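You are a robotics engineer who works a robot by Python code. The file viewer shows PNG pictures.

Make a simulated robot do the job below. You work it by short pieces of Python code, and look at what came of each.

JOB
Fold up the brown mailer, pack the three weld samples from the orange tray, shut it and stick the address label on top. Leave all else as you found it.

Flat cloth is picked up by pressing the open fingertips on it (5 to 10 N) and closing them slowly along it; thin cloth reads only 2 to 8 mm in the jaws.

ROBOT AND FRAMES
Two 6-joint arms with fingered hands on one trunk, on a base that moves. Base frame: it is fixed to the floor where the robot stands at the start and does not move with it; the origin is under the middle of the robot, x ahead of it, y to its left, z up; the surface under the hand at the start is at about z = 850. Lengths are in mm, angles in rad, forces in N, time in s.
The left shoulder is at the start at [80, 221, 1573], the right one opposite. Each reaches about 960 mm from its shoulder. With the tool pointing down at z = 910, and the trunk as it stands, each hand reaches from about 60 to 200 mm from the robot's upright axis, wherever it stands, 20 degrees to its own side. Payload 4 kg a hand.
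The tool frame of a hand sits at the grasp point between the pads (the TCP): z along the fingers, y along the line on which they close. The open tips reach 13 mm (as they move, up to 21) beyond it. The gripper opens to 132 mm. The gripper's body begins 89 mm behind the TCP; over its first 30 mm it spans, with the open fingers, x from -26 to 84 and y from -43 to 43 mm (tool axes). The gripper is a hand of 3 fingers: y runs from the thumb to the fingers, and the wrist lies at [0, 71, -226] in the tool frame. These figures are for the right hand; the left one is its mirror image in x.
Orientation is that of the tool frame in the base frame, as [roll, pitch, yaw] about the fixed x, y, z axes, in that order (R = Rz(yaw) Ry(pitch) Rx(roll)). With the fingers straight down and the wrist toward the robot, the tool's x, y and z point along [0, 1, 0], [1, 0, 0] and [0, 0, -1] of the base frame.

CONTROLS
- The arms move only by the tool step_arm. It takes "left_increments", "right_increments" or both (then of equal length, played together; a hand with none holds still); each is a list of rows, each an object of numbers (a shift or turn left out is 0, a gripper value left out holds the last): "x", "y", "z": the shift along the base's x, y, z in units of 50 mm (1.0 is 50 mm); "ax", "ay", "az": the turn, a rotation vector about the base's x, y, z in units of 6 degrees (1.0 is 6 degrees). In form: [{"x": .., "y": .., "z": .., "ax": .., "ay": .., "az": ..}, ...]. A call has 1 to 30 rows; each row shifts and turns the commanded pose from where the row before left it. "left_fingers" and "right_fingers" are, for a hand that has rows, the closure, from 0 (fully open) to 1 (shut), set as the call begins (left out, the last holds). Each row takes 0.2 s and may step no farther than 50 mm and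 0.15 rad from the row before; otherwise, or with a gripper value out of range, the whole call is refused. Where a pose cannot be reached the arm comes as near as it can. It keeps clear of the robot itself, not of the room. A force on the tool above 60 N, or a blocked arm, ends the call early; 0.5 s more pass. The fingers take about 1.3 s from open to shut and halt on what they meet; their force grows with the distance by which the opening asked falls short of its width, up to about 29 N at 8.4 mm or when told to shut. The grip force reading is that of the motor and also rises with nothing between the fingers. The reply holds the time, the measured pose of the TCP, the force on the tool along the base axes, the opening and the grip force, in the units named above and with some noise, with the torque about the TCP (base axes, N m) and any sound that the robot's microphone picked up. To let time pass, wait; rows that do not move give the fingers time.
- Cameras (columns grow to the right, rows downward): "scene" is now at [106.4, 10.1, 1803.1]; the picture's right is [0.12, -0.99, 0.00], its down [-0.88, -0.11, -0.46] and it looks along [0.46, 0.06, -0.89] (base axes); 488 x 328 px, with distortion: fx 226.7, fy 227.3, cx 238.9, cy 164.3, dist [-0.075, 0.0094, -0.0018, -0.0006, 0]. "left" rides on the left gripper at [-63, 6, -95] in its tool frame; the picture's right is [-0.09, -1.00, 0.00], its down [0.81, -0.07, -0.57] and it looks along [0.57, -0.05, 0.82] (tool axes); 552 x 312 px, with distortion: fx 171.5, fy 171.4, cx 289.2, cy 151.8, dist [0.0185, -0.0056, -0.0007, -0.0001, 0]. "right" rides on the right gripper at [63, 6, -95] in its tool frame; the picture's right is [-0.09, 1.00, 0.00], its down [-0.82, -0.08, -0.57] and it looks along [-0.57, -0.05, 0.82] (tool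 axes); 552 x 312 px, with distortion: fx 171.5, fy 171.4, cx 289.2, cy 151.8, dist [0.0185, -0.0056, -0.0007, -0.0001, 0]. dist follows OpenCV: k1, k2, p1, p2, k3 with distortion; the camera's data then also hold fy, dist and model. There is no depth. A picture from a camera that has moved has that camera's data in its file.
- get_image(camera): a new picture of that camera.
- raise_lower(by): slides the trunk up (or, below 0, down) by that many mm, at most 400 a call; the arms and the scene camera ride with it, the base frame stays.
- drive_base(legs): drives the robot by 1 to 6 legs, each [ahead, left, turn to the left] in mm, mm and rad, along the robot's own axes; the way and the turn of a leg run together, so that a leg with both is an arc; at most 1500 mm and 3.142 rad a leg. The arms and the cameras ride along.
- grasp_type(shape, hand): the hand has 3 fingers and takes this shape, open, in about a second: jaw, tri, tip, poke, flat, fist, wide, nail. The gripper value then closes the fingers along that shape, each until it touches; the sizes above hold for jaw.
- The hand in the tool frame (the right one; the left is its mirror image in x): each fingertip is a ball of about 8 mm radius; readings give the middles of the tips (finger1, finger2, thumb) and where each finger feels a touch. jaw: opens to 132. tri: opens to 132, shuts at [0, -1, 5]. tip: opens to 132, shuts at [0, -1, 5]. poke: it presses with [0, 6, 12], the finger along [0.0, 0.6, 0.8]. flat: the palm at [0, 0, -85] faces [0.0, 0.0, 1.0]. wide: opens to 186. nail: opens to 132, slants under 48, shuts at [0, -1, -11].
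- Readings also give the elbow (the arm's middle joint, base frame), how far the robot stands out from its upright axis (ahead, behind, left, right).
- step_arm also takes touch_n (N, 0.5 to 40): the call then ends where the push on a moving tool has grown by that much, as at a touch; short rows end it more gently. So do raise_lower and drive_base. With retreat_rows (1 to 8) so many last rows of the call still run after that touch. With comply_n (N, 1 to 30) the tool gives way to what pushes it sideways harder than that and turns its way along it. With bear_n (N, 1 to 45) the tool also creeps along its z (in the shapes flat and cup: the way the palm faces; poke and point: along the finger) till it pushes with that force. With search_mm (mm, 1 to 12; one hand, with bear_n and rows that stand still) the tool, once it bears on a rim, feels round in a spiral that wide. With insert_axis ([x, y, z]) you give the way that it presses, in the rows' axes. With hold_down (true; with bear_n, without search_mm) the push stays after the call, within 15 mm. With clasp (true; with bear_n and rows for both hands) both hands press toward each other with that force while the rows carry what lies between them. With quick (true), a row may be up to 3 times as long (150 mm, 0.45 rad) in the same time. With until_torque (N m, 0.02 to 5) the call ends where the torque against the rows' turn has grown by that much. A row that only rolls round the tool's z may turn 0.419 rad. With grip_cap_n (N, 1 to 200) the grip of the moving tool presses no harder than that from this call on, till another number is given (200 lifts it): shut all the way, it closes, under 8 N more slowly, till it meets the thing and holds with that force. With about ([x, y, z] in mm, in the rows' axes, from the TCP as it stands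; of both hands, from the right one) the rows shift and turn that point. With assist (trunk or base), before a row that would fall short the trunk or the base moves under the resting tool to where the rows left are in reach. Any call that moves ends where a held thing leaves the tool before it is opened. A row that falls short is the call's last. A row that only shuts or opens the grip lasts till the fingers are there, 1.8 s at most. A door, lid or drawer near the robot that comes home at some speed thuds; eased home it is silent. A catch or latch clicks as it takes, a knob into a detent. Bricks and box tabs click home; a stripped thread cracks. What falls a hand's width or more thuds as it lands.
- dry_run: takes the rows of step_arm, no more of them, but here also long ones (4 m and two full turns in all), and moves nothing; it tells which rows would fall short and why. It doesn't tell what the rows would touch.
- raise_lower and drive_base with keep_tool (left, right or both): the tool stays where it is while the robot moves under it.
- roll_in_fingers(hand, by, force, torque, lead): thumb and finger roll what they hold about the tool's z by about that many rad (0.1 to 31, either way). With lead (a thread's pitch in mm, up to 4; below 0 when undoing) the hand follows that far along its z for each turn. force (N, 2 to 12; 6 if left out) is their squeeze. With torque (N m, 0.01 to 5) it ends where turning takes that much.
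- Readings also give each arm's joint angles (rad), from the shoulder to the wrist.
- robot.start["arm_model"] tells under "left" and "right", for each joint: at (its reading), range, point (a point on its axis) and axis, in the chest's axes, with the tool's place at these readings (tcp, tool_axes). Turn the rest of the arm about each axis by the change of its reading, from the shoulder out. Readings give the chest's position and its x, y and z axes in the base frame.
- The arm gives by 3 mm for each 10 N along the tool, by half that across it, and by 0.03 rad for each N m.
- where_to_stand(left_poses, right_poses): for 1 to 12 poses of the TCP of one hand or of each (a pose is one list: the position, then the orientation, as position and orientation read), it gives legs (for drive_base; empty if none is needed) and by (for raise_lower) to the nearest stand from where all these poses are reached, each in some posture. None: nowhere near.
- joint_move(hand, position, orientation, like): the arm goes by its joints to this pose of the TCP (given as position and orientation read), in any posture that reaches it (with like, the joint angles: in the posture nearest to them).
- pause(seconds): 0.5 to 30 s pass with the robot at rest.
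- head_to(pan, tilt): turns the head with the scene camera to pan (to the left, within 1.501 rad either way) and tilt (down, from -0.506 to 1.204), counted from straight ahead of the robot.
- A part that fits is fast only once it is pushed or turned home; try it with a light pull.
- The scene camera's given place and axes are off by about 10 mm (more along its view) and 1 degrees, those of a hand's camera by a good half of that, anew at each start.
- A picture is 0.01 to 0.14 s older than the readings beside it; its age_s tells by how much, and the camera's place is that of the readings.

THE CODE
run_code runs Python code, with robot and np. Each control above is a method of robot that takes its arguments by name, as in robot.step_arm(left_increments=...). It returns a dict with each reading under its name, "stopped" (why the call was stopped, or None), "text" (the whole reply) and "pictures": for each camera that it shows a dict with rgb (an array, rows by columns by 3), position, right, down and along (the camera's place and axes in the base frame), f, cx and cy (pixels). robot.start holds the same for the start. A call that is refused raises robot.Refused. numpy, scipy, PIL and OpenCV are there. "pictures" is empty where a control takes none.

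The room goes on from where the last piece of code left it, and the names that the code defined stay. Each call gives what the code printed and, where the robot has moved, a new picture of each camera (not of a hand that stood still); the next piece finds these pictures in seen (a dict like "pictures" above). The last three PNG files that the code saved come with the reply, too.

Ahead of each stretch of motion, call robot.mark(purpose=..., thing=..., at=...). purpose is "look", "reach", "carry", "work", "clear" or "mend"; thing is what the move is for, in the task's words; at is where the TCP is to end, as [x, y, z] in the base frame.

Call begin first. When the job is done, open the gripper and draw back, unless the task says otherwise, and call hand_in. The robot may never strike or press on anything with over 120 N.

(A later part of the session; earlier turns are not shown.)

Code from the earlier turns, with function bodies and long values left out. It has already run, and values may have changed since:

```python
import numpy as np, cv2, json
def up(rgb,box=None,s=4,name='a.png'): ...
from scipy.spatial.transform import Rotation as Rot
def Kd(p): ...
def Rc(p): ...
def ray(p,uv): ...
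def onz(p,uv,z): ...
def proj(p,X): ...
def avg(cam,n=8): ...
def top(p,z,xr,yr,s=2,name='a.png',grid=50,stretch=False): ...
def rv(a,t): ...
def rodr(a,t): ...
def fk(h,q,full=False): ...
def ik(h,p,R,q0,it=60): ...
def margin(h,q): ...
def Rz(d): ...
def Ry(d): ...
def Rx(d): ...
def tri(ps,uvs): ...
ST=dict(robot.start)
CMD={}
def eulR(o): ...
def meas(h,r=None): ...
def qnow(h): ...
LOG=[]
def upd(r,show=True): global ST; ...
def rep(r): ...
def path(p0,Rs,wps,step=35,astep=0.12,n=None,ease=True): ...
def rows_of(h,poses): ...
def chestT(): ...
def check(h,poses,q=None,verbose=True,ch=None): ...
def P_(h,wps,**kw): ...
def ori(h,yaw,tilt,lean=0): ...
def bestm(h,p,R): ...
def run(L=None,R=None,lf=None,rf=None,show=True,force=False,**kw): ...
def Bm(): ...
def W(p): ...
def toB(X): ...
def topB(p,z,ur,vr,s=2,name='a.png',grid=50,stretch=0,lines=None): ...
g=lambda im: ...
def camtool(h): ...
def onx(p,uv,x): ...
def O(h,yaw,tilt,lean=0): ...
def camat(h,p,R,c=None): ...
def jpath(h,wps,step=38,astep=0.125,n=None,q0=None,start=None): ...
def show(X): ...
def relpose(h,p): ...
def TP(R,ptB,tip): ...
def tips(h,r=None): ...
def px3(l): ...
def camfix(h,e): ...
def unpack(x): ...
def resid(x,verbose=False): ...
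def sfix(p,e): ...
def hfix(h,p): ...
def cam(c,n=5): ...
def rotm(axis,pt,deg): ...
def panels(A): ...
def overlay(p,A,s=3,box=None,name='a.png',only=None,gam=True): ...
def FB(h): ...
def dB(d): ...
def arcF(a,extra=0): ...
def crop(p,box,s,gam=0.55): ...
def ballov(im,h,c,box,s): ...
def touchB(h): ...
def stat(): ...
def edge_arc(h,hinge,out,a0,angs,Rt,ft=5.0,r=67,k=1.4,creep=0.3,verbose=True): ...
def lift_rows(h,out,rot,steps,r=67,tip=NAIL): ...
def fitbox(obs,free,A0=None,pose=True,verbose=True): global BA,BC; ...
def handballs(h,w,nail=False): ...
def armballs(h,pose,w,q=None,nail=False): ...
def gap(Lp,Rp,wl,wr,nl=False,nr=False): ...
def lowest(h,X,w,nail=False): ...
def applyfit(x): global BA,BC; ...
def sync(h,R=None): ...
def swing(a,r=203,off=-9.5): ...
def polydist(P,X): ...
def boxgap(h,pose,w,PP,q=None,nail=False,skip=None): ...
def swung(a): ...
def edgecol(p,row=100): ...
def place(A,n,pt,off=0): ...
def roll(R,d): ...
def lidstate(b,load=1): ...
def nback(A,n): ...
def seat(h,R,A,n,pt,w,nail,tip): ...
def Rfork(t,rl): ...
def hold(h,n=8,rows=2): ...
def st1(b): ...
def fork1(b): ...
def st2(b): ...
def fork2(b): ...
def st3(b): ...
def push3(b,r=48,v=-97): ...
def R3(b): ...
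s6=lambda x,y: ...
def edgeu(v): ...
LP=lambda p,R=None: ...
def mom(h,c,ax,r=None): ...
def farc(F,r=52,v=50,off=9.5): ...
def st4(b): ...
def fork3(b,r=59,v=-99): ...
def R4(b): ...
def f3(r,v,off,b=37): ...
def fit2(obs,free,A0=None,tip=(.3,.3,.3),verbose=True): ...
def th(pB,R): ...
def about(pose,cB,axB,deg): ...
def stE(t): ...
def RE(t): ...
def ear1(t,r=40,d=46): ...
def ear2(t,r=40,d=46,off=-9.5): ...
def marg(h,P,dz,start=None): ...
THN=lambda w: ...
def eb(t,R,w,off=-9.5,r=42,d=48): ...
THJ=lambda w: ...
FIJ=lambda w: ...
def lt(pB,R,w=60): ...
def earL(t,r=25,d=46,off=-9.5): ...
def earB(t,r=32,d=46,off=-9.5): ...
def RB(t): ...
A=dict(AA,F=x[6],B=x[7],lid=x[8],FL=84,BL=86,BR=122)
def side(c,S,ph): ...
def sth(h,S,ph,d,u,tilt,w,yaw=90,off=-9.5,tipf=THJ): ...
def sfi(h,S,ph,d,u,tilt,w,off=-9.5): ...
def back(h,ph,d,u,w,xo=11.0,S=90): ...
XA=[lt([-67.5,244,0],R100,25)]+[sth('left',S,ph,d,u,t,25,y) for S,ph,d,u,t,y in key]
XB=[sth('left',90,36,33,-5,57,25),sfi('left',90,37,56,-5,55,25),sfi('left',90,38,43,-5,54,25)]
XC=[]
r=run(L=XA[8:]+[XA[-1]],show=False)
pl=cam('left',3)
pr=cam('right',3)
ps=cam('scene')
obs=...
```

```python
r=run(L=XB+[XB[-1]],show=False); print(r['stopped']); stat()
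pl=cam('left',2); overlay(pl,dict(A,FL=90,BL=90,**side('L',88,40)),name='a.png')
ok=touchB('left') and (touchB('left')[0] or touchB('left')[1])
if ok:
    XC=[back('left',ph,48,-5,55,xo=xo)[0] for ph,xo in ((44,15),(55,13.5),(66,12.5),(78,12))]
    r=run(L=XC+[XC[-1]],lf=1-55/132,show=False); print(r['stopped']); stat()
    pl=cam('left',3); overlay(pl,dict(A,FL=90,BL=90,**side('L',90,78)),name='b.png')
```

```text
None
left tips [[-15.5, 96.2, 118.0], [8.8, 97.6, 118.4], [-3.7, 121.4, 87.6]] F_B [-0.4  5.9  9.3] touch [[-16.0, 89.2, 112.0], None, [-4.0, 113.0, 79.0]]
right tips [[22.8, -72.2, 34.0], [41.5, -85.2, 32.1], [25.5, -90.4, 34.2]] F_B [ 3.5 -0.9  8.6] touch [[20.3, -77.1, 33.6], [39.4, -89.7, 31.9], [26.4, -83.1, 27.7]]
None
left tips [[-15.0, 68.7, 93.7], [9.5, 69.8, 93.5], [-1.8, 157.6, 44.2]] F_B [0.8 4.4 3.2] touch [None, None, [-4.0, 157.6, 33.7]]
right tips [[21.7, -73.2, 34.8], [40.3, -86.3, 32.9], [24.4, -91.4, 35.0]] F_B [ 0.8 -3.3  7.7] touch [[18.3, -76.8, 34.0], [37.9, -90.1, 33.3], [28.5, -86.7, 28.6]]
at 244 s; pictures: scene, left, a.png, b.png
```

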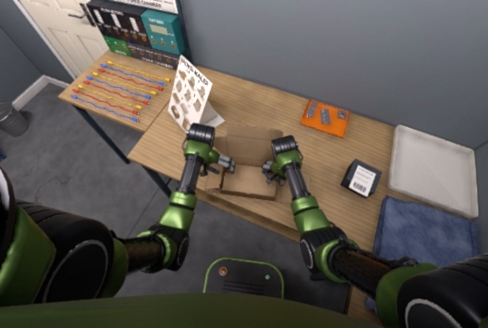

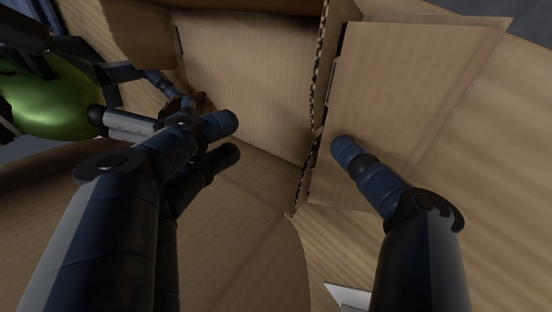

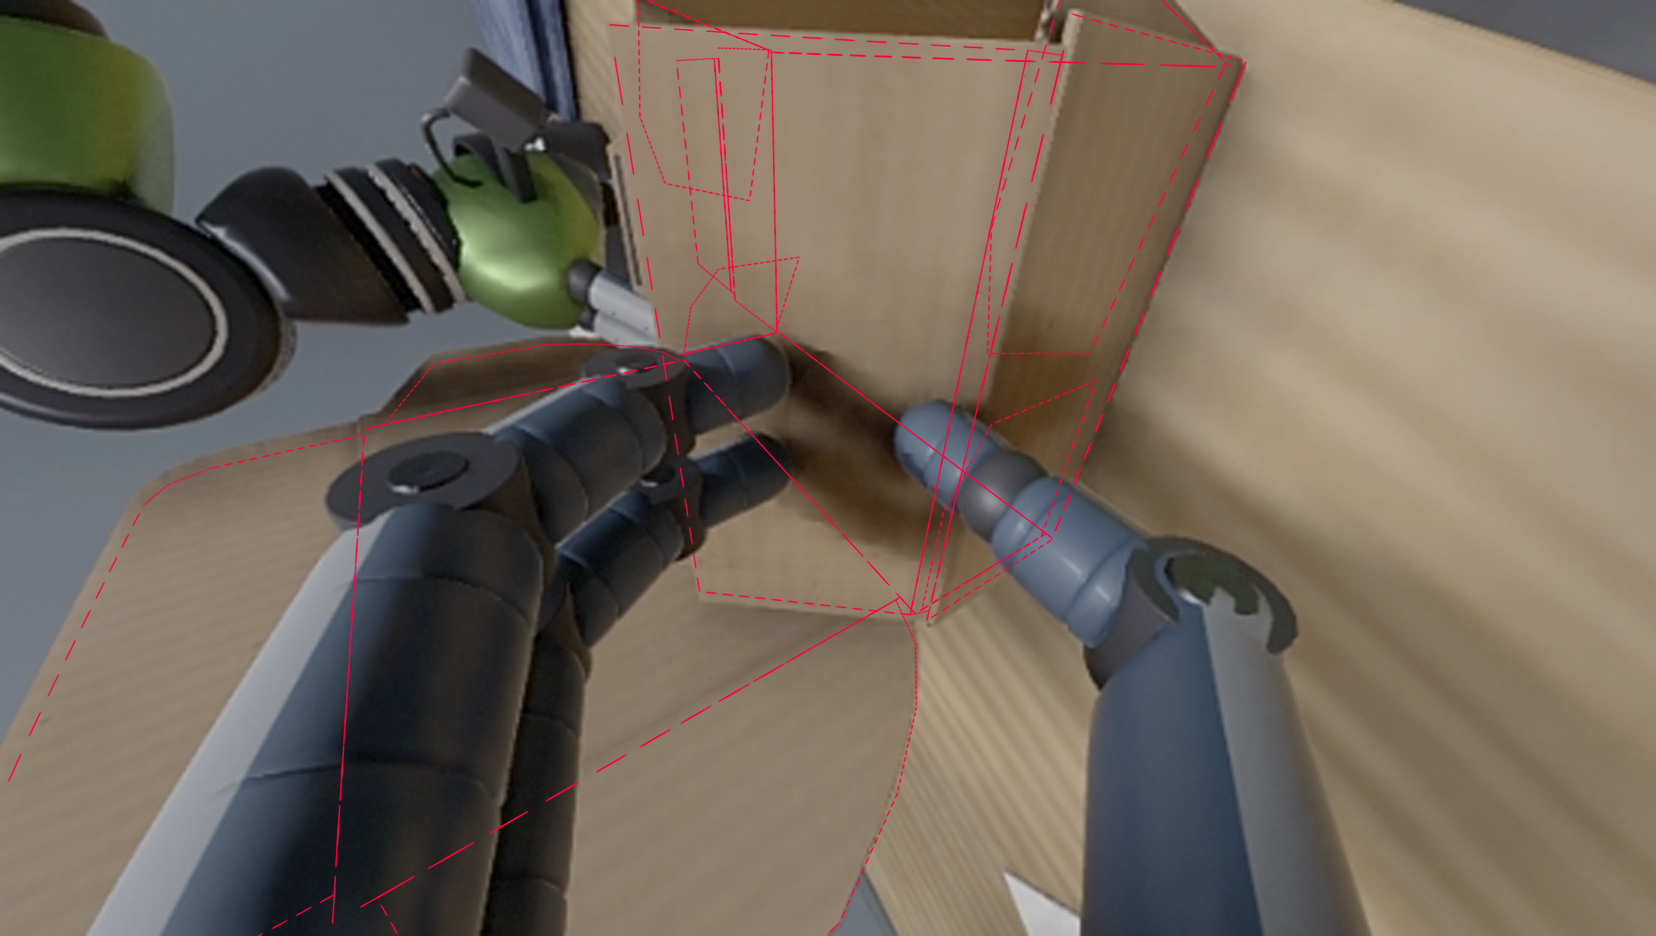

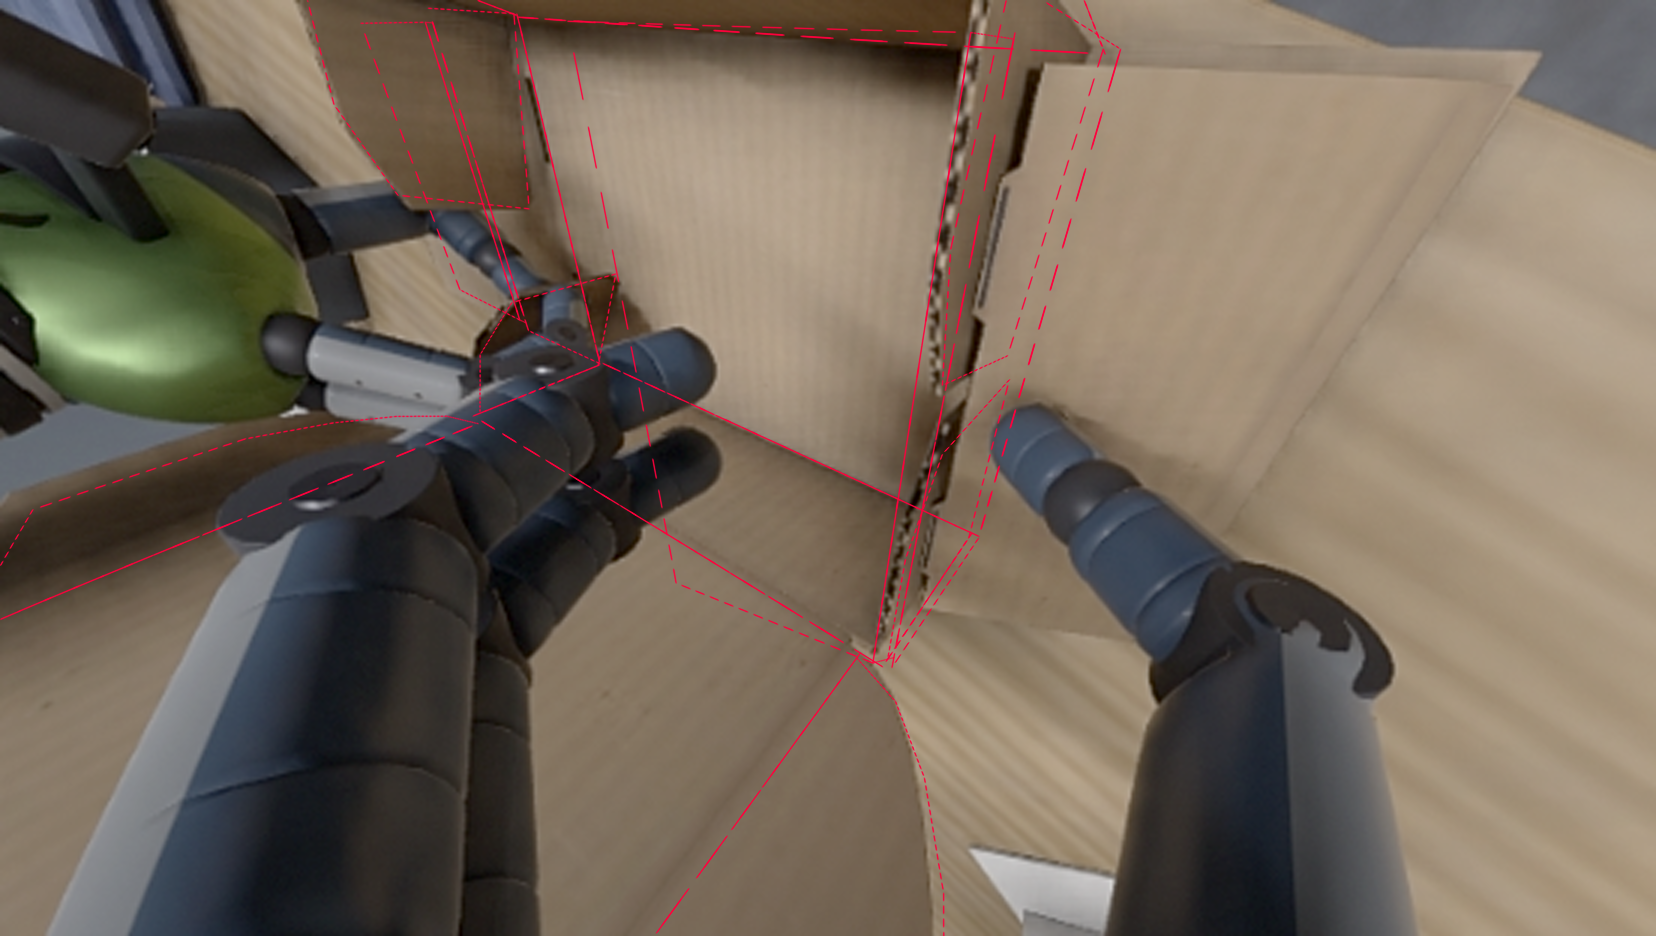

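```python
import inspect
print(A)
stat()
```

```text
{'F': np.float64(79.20939548694653), 'B': np.float64(87.1239497342975), 'BR': 122, 'FR': 88, 'FL': 84, 'lid': np.float64(0.7714545328454847), 'BL': 86}
left tips [[-15.0, 68.7, 93.7], [9.5, 69.8, 93.5], [-1.8, 157.6, 44.2]] F_B [0.8 4.4 3.2] touch [None, None, [-4.0, 157.6, 33.7]]
right tips [[21.7, -73.2, 34.8], [40.3, -86.3, 32.9], [24.4, -91.4, 35.0]] F_B [ 0.8 -3.3  7.7] touch [[18.3, -76.8, 34.0], [37.9, -90.1, 33.3], [28.5, -86.7, 28.6]]
at 244 s; pictures: none, as the robot has not moved
```

```python
pl=cam('left'); pr=cam('right'); ps=cam('scene')
A1=dict(A,B=90,**side('L',22,135))
overlay(pl,A1,name='a.png')
overlay(pr,A1,name='b.png')
overlay(ps,A1,s=6,box=(110,110,330,290),name='c.png')
print(toB(pl['position']),toB(pr['position']))
```

```text
[-62.7 146.9 154.3] [-44.  -70.2 123.1]
at 244 s; pictures: a.png, b.png, c.png
```

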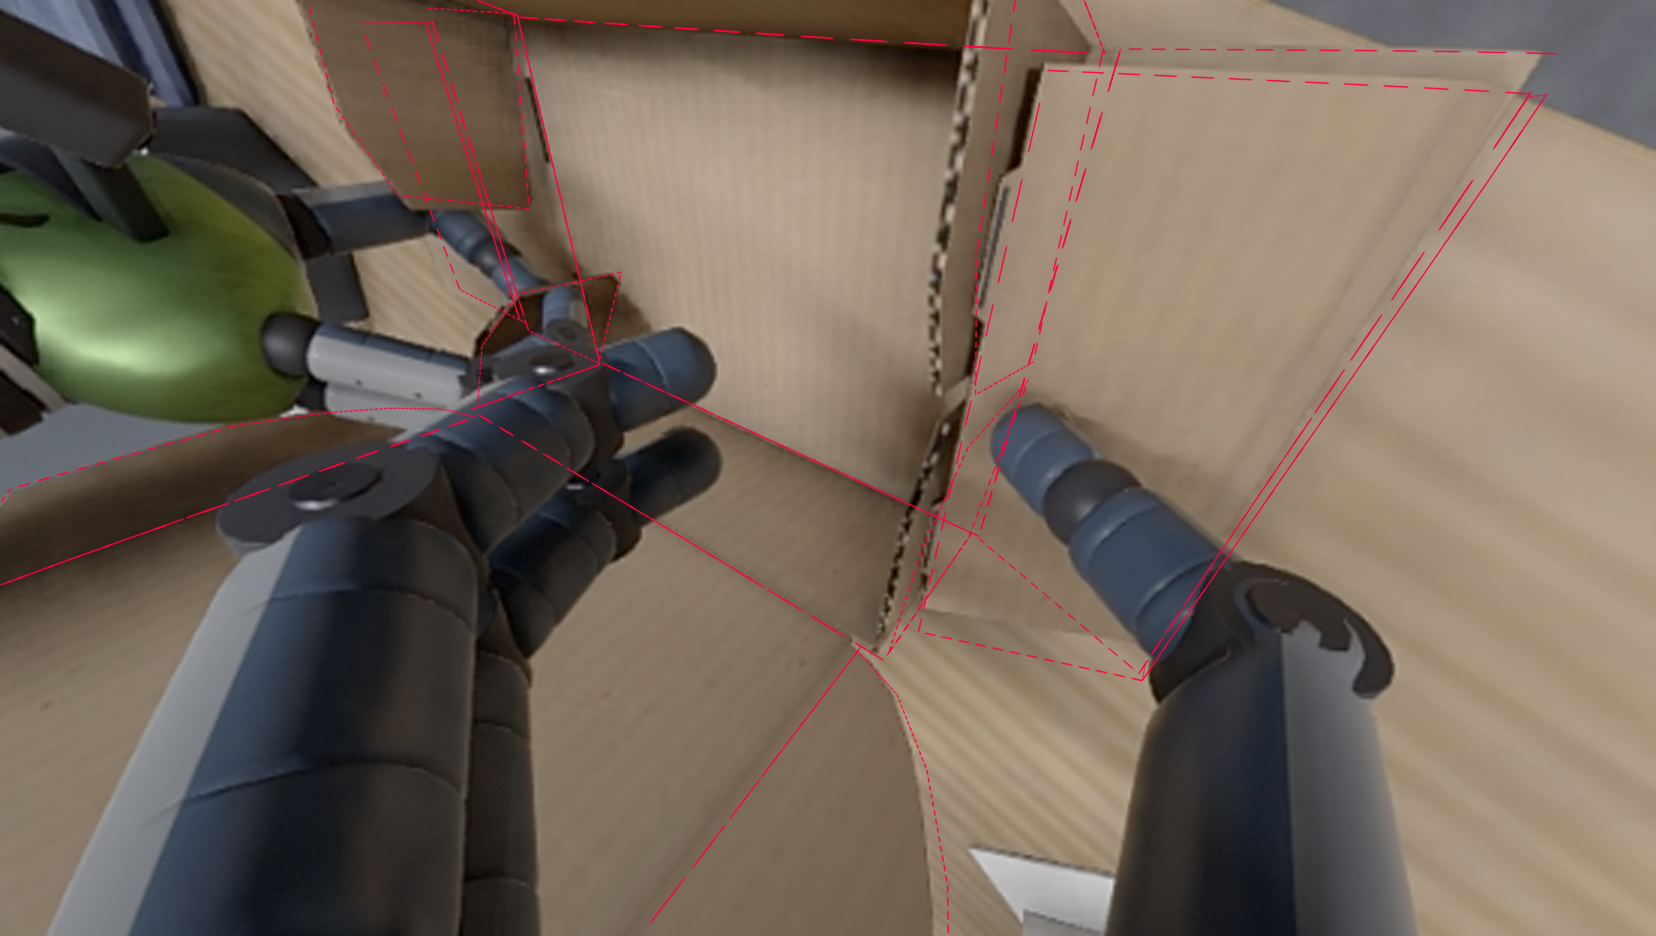

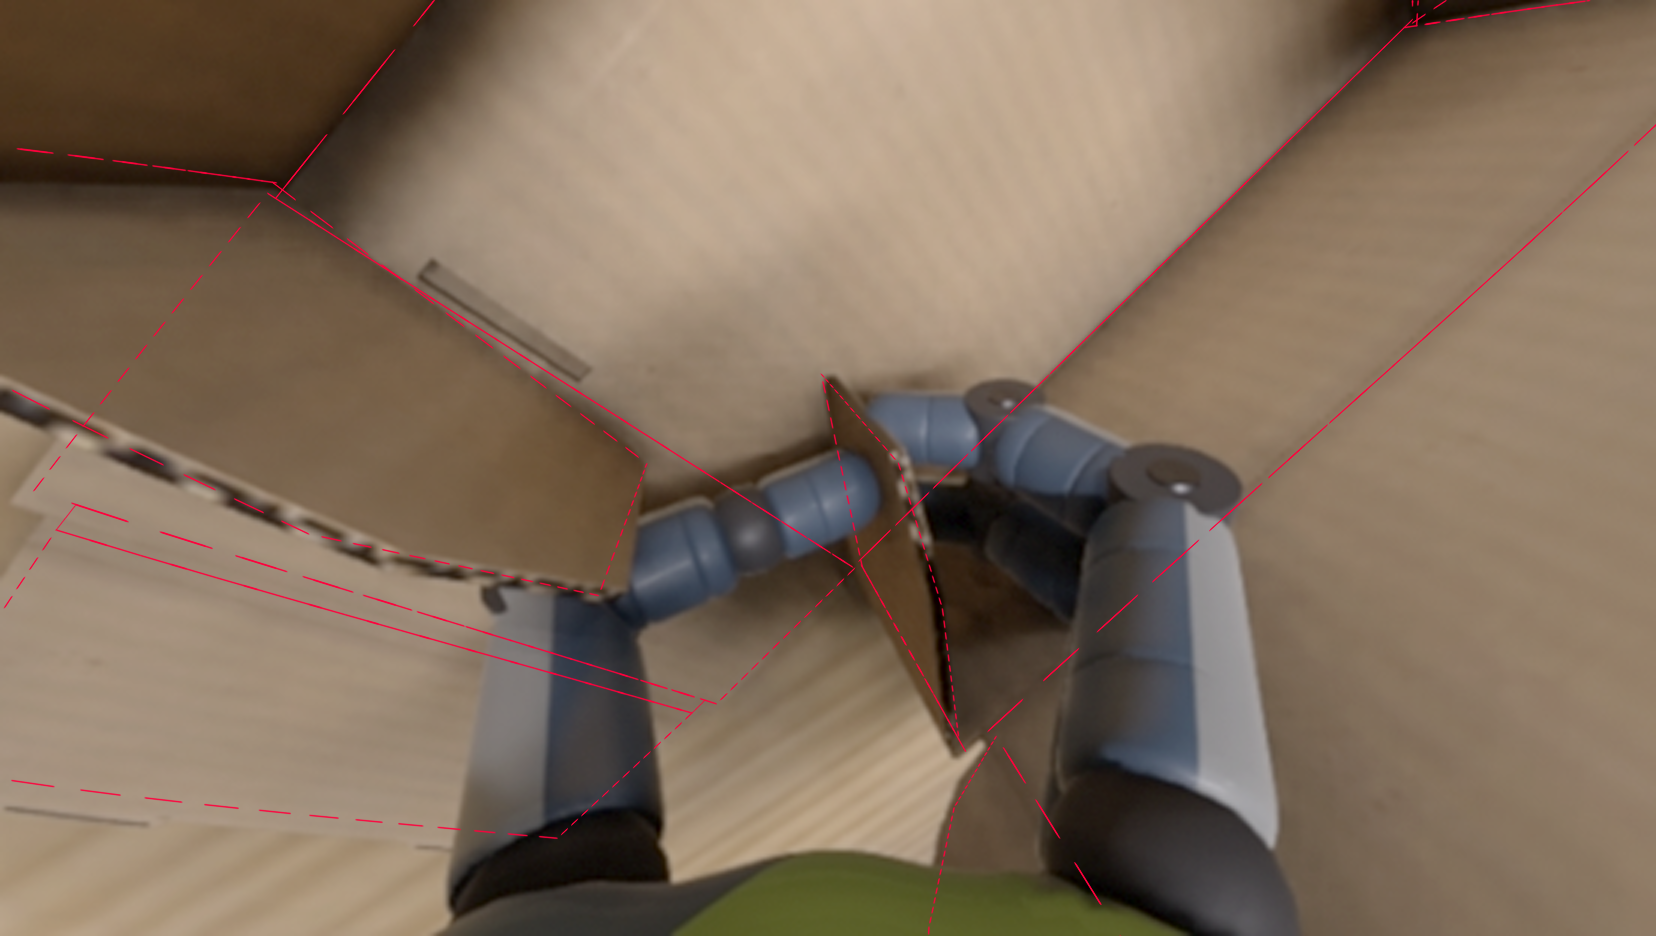

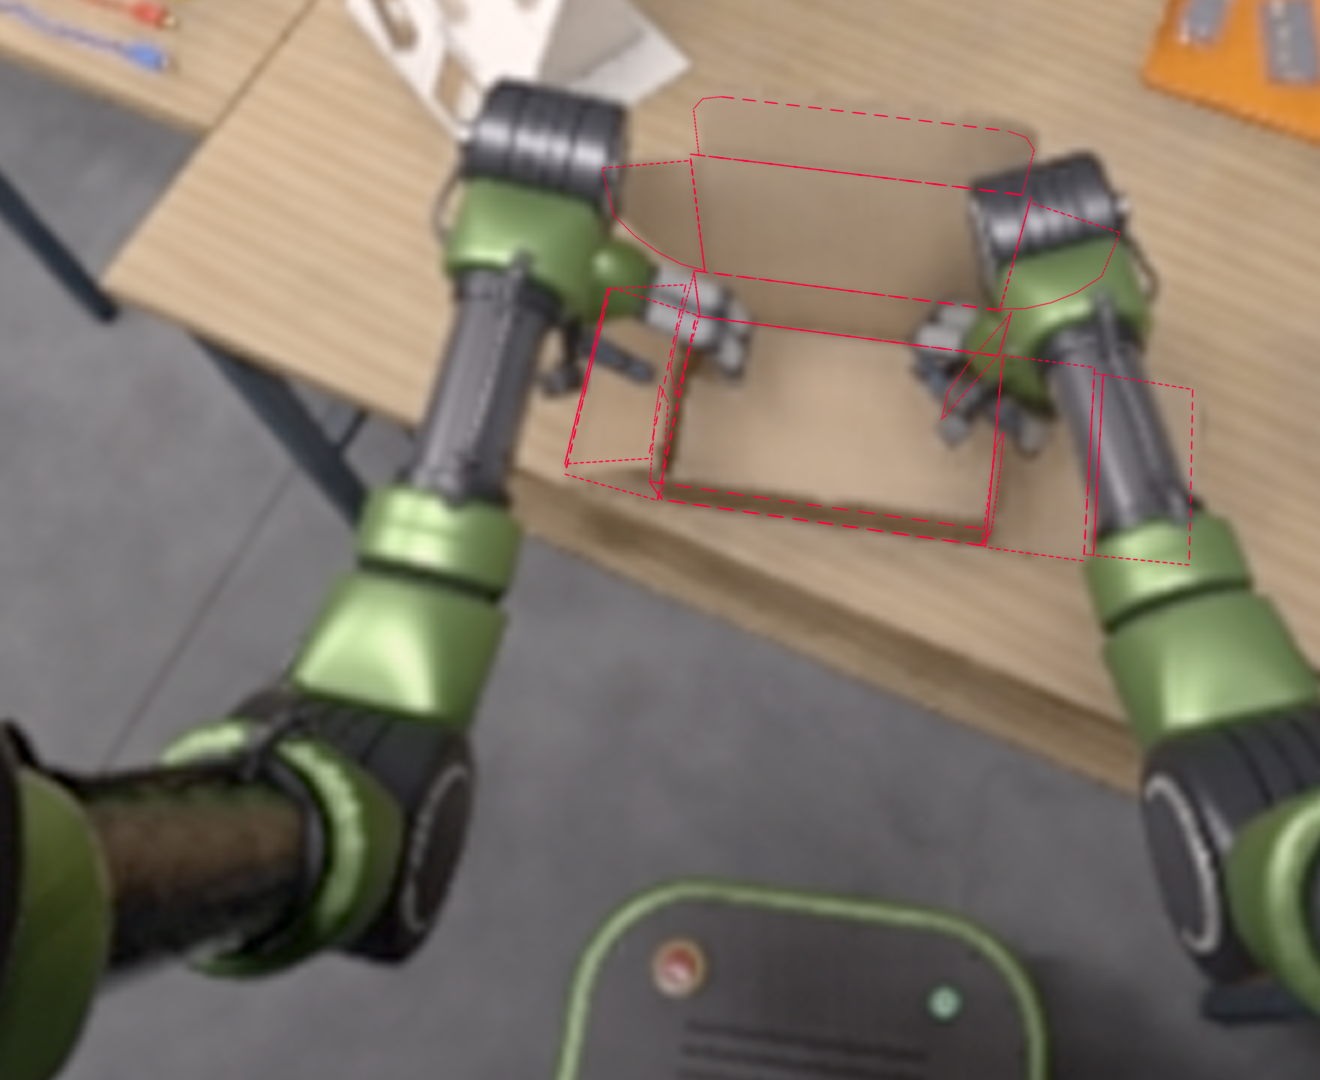

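```python
obs=[(pl,'SL',(-75,183.5,0),(1540,53)),(pl,'SL2',(-67.5,256,-1),(1042,65)),(pl,'SL2',(67.5,256,-1),(922,608)),(pl,'SL2',((-70,190,-1),(-67.5,256,-1)),(1480,90)),
 (pl,'SL2',((70,190,-1),(67.5,256,-1)),(1100,637)),(pl,'SL1',((-70,187,-1),(70,187,-1)),(1400,285)),(pl,'SL1',((-70,187,-1),(70,187,-1)),(1262,505)),
 (pl,'base',((-74,-100),(-74,100)),(600,25)),(pl,'base',((-74,-100),(-74,100)),(900,45)),(pl,'base',((74,-100),(74,100)),(760,435)),(pl,'base',((74,-100),(74,100)),(890,497)),
 (pl,'base',(-54,-109.3),(528,78)),(pl,'base',(-24,-109.3),(549,162)),(pl,'B',(142,112.5),(872,655)),
 (pr,'base',(-54,-109.3),(424,268)),(pr,'base',(-24,-109.3),(586,375)),(pr,'base',((74,-100),(74,100)),(1200,222)),(pr,'B',(140,-112.5),(958,750)),
 (pl,'BL',(124,182),(945,425)),(pl,'FL',(-124,182),(935,392)),(pl,'FL',(-137,156),(945,215))]
x=fit2(obs,['SL','SL1','SL2','B','BL','FL','F'],A1,tip=(1,1,1))
print(toB(meas('left')[0]),ST['left'] if 'left' in ST else ST.keys())
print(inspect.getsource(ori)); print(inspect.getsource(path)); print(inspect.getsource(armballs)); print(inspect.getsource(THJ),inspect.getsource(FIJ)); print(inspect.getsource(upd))
```

```text
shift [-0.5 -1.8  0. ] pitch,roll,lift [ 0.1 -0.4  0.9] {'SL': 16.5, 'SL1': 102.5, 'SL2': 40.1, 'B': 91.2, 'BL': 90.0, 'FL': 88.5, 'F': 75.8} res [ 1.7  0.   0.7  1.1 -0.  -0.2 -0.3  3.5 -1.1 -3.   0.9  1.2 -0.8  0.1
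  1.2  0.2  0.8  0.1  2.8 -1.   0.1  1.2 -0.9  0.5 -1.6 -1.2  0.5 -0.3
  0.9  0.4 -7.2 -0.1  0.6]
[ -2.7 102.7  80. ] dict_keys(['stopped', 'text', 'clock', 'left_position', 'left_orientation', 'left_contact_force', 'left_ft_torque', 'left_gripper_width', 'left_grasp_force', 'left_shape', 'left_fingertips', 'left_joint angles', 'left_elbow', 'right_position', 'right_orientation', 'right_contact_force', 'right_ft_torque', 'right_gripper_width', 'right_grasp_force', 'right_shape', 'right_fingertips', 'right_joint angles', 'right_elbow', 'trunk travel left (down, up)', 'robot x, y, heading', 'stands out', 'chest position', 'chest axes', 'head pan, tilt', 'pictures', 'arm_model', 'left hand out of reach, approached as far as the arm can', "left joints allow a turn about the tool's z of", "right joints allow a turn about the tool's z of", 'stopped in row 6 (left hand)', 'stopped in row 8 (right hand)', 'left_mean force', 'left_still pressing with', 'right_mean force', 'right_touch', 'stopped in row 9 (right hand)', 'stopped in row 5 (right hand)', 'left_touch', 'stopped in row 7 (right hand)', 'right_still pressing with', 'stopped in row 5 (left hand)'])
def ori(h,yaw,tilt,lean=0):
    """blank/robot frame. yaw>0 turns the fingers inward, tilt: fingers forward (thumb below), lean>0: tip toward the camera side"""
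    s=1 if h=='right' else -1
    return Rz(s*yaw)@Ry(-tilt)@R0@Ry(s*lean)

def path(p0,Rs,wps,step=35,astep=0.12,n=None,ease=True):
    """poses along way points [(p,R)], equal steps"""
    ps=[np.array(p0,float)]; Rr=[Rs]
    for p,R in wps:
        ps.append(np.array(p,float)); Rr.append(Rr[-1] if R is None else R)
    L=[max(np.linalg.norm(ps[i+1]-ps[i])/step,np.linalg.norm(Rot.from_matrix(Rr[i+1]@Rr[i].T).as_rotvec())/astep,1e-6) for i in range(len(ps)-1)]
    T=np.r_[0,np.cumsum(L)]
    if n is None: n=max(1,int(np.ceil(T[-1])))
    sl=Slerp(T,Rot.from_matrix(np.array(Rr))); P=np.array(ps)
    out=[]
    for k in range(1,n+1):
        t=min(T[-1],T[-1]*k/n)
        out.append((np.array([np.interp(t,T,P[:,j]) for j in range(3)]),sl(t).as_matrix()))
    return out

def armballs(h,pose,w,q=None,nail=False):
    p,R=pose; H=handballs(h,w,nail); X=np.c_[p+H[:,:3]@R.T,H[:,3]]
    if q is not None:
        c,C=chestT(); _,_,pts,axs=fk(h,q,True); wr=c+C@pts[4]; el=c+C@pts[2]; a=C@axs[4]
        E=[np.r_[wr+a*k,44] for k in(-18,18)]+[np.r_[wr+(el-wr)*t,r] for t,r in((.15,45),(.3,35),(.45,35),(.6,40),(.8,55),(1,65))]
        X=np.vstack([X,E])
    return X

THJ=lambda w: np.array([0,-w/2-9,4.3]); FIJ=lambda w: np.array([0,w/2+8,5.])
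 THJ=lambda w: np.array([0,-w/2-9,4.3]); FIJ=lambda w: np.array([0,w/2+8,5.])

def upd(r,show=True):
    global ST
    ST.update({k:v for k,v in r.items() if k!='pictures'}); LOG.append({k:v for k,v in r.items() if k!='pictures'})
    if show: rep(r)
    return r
at 244 s; pictures: none, as the robot has not moved
```

```python
applyfit(x)
A.update(B=91,BL=89,FL=88,F=77,SL=16.5,SL1=95,SL2=47)
overlay(pl,A,s=6,box=(300,0,552,160),name='a.png')
overlay(pl,None,s=6,box=(300,0,552,160),name='b.png')
t=tips('left'); print(t, toB(meas('left')[0]), toB(CMD['left'][0]), ST['left_gripper_width'])
def ondw(A,c,pt):
    s=1 if c=='L' else -1
    o=place(A,'S'+c+'2',(0,s*190)); e=place(A,'S'+c+'2',(0,s*191))-o; n=place(A,'S'+c+'2',(0,s*190),1)-o
    return (pt-o)@e,(pt-o)@n
print(ondw(A,'L',t[2]))
for n in ['SL1','SL2']: print(panels(A)[n])
print(Rot.from_matrix(O('left',90,35).T@meas('left')[1]).as_rotvec()*57.3)
```

```text
[[-14.5  70.5  93.7]
 [ 10.   71.6  93.5]
 [ -1.2 159.4  44.2]] [ -2.2 104.5  80. ] [ -4.5 100.8  78.5] 79.0
(np.float64(24.160603523826122), np.float64(-9.70082187877521))
[[-70.  180.7  20.3]
 [ 70.  180.7  20.3]
 [ 70.  178.3  26.4]
 [-70.  178.3  26.4]]
[[-70.  178.3  26.4]
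 [ 70.  178.3  26.4]
 [ 67.5 116.9  50.5]
 [-67.5 116.9  50.5]]
[3.9 0.1 0.1]
at 244 s; pictures: a.png, b.png
```

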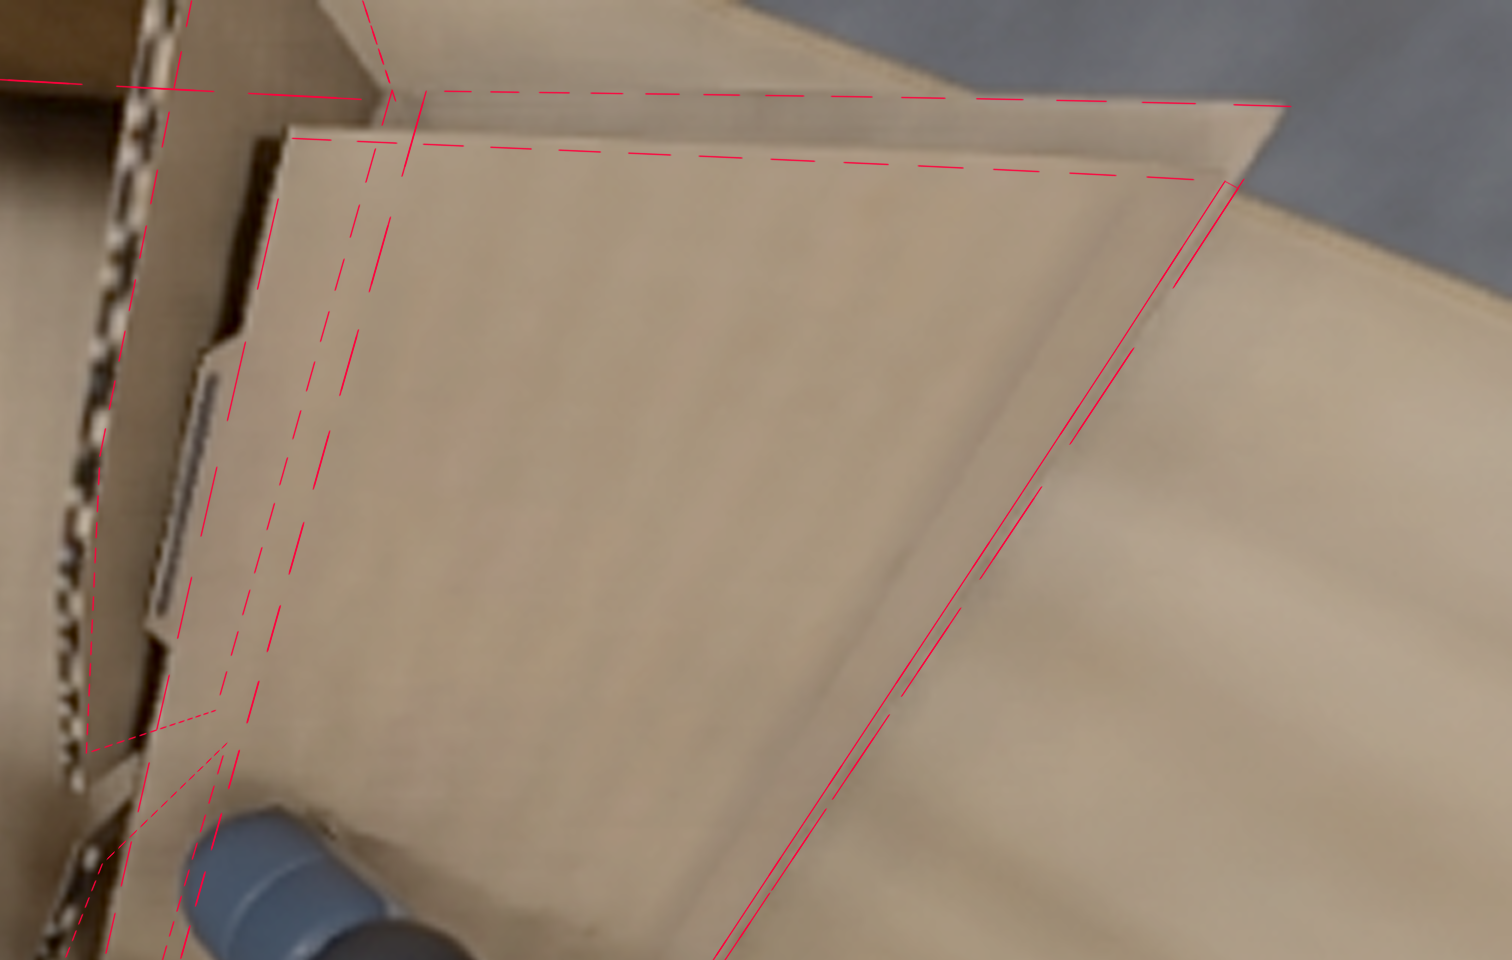

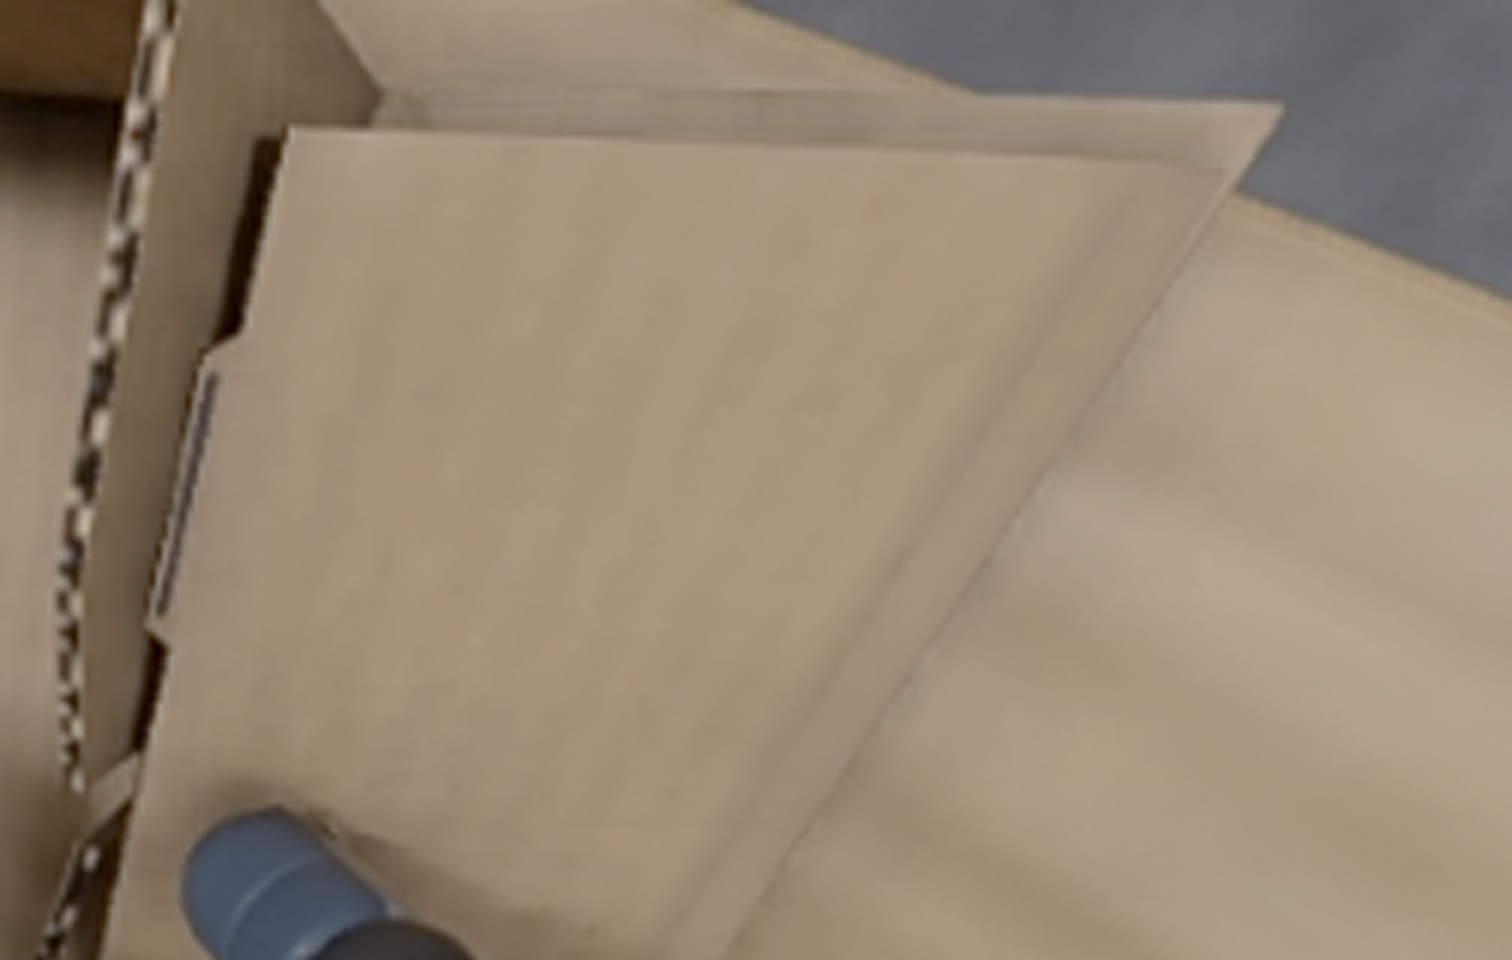

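```python
for r in LOG[-9:]:
    if 'left_position' not in r: continue
    p=np.array(r['left_position']); R=Rot.from_euler('xyz',r['left_orientation']).as_matrix()
    ft=r['left_fingertips']
    print(r['clock'],'w',r['left_gripper_width'],'gf',r['left_grasp_force'],'TCP',toB(p),'tilt',np.degrees(np.arctan2(-(Bm().T@R)[1,2],-(Bm().T@R)[2,2])).round(1),'Ftool',(np.array(r['left_contact_force'])@R),r['stopped'])
    print('    ',ft)
print(LOG[-1]['text'])
```

```text
230.3 w 60.3 gf 0.1 TCP [ -7.  155.1  66.6] tilt 54.9 Ftool [ 0.8 -0.1  0.1] None
     [[-11.8, 37.7, 4.8], [11.7, 38.1, 5.5], [-0.2, -38.6, 3.6]]
231.9 w 24.8 gf 0.0 TCP [-78.3 260.5  34.6] tilt 52.0 Ftool [ 0.1 -1.1  0.2] None
     [[-11.7, 19.6, 4.7], [11.8, 19.3, 4.8], [0.3, -19.8, 4.2]]
232.7 w 24.5 gf 0.1 TCP [-80.6 259.6  33.3] tilt 51.9 Ftool [ 0.6 -0.5 -0.1] None
     [[-12.2, 20.5, 5.5], [12.1, 20.0, 4.2], [0.0, -22.1, 4.2]]
234.0 w 24.5 gf 0.0 TCP [-79.3 258.3  33.8] tilt 52.0 Ftool [-0.2 -0.2 -0.1] None
     [[-12.2, 20.5, 5.5], [12.1, 20.0, 4.2], [0.0, -22.1, 4.2]]
236.4 w 25.8 gf 0.1 TCP [-42.3 229.8  49.2] tilt 52.2 Ftool [-0.2 -0.8  0.4] None
     [[-12.2, 20.5, 5.5], [12.1, 20.0, 4.2], [0.4, -23.2, 4.0]]
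238.9 w 25.1 gf 0.1 TCP [ -1.6 136.  142.6] tilt 56.1 Ftool [ 0.3 -0.9 -1.1] None
     [[-12.2, 20.5, 5.5], [12.1, 20.0, 4.2], [-0.2, -20.8, 3.6]]
240.0 w 27.2 gf 0.1 TCP [ -2.3  88.8 141. ] tilt 58.9 Ftool [ 0.  -1.1 -3.1] None
     [[-12.2, 20.5, 5.5], [12.1, 20.0, 4.2], [-0.3, -21.0, 3.3]]
241.5 w 24.9 gf 0.0 TCP [ -2.7 114.5 104.7] tilt 53.9 Ftool [ -0.3   4.1 -10.2] None
     [[-12.2, 20.5, 5.5], [12.1, 20.0, 4.2], [-0.5, -18.9, 3.1]]
243.4 w 79.0 gf 0.1 TCP [ -2.2 104.5  80. ] tilt 31.1 Ftool [ 0.8 -2.1 -5. ] None
     [[-12.3, 36.2, 5.8], [12.2, 35.1, 5.5], [0.9, -65.5, 2.2]]
clock: 243.4
left_position: [409.2, 276.4, 929.9]
left_orientation: [2.598, -0.002, 0.456]
left_contact_force: [-1.2, 4.3, 3.2]
left_ft_torque: [0.34, 0.18, -0.01]
left_gripper_width: 79.0
left_grasp_force: 0.1
left_shape: jaw
left_fingertips: [[-12.3, 36.2, 5.8], [12.2, 35.1, 5.5], [0.9, -65.5, 2.2]]
left_touch: [-, -, [-1.3, -70.9, 11.2]]
left_joint angles: [-0.08, 0.101, 0.0, 1.613, -0.159, -1.719, -1.539]
left_elbow: [64.6, 193.1, 1144.7]
right_position: [519.0, 124.0, 869.9]
right_orientation: [2.736, -0.046, 2.998]
right_contact_force: [2.2, -2.6, 7.7]
right_still pressing with: 9
right_ft_torque: [-0.06, 0.06, -0.06]
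right_gripper_width: 2.5
right_grasp_force: 24.9
right_shape: nail
right_fingertips: [[11.8, 8.9, -11.7], [-11.0, 8.3, -11.0], [-0.6, -3.2, -17.7]]
right_touch: [[12.6, 4.1, -12.9], [-11.1, 4.3, -13.2], [-1.7, 0.0, -9.5]]
right_joint angles: [-0.311, 0.229, 0.0, 1.288, -0.14, -1.778, -0.654]
right_elbow: [287.9, -141.7, 1159.1]
left joints allow a turn about the tool's z of: [1.396, -0.524]
trunk travel left (down, up): [-771.0, 69.0]
robot x, y, heading: [27.9, -70.5, 0.478]
stands out: [576.0, 290.0, 299.0, 310.0]
chest position: [29.9, -70.3, 1517.9]
chest axes: [[0.8865, 0.4628, -0.0007], [-0.4628, 0.8865, -0.0006], [0.0003, 0.0009, 1.0]]
head pan, tilt: [0.12, 1.086]
at 244 s; pictures: none, as the robot has not moved
```

```python
print(np.degrees(Rot.from_matrix(meas('left')[1]@CMD['left'][1].T).as_rotvec()))
p0,R0_=CMD['left']
tgt=p0+dB([2,12,17])
robot.mark(purpose='mend',thing='left side wall of the brown mailer',at=tgt.round().tolist())
r=run(L=P_('left',[(tgt,R0_)],n=3))
stat(); print(ST['left_fingertips'],ST['left_gripper_width'])
pl=cam('left'); overlay(pl,dict(A,SL=26,SL1=70,SL2=26),name='a.png');
```

```text
[1.3 0.5 0. ]
t=245.0 stop=None
 l p=[406.6, 284.1, 944.2] F=[-0.3, -0.1, 0.9] T=[0.01, 0.05, 0.0] w=56.2 g=0.0
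 r p=[519.0, 124.0, 869.9] F=[1.3, -1.5, 8.7] T=[-0.13, 0.04, -0.05] w=2.5 g=26.1
  left_touch: [None, None, [-0.5, -40.7, 13.7]]
  right_still pressing with: 9
  right_touch: [[11.3, 4.0, -12.9], [-11.0, 4.0, -12.9], [-1.4, -0.4, -8.8]]
  left joints allow a turn about the tool's z of: [1.396, -0.349]
   left off [ 1.3  0.3 -1.2] rot [ 0.1 -0.   0. ]
left tips [[-13.4, 78.9, 108.8], [11.1, 80.0, 108.5], [-1.0, 141.8, 71.1]] F_B [-0.3  0.   0.9] touch [None, None, [-1.6, 139.6, 60.9]]
right tips [[22.1, -71.5, 34.8], [40.8, -84.5, 32.9], [24.8, -89.6, 35.0]] F_B [ 0.5 -1.9  8.7] touch [[19.7, -75.9, 33.9], [38.1, -88.4, 32.9], [28.6, -84.9, 27.9]]
[[-12.3, 36.2, 5.8], [12.2, 35.1, 5.5], [0.1, -37.2, 3.9]] 56.2
at 245 s; pictures: scene, left, a.png
```

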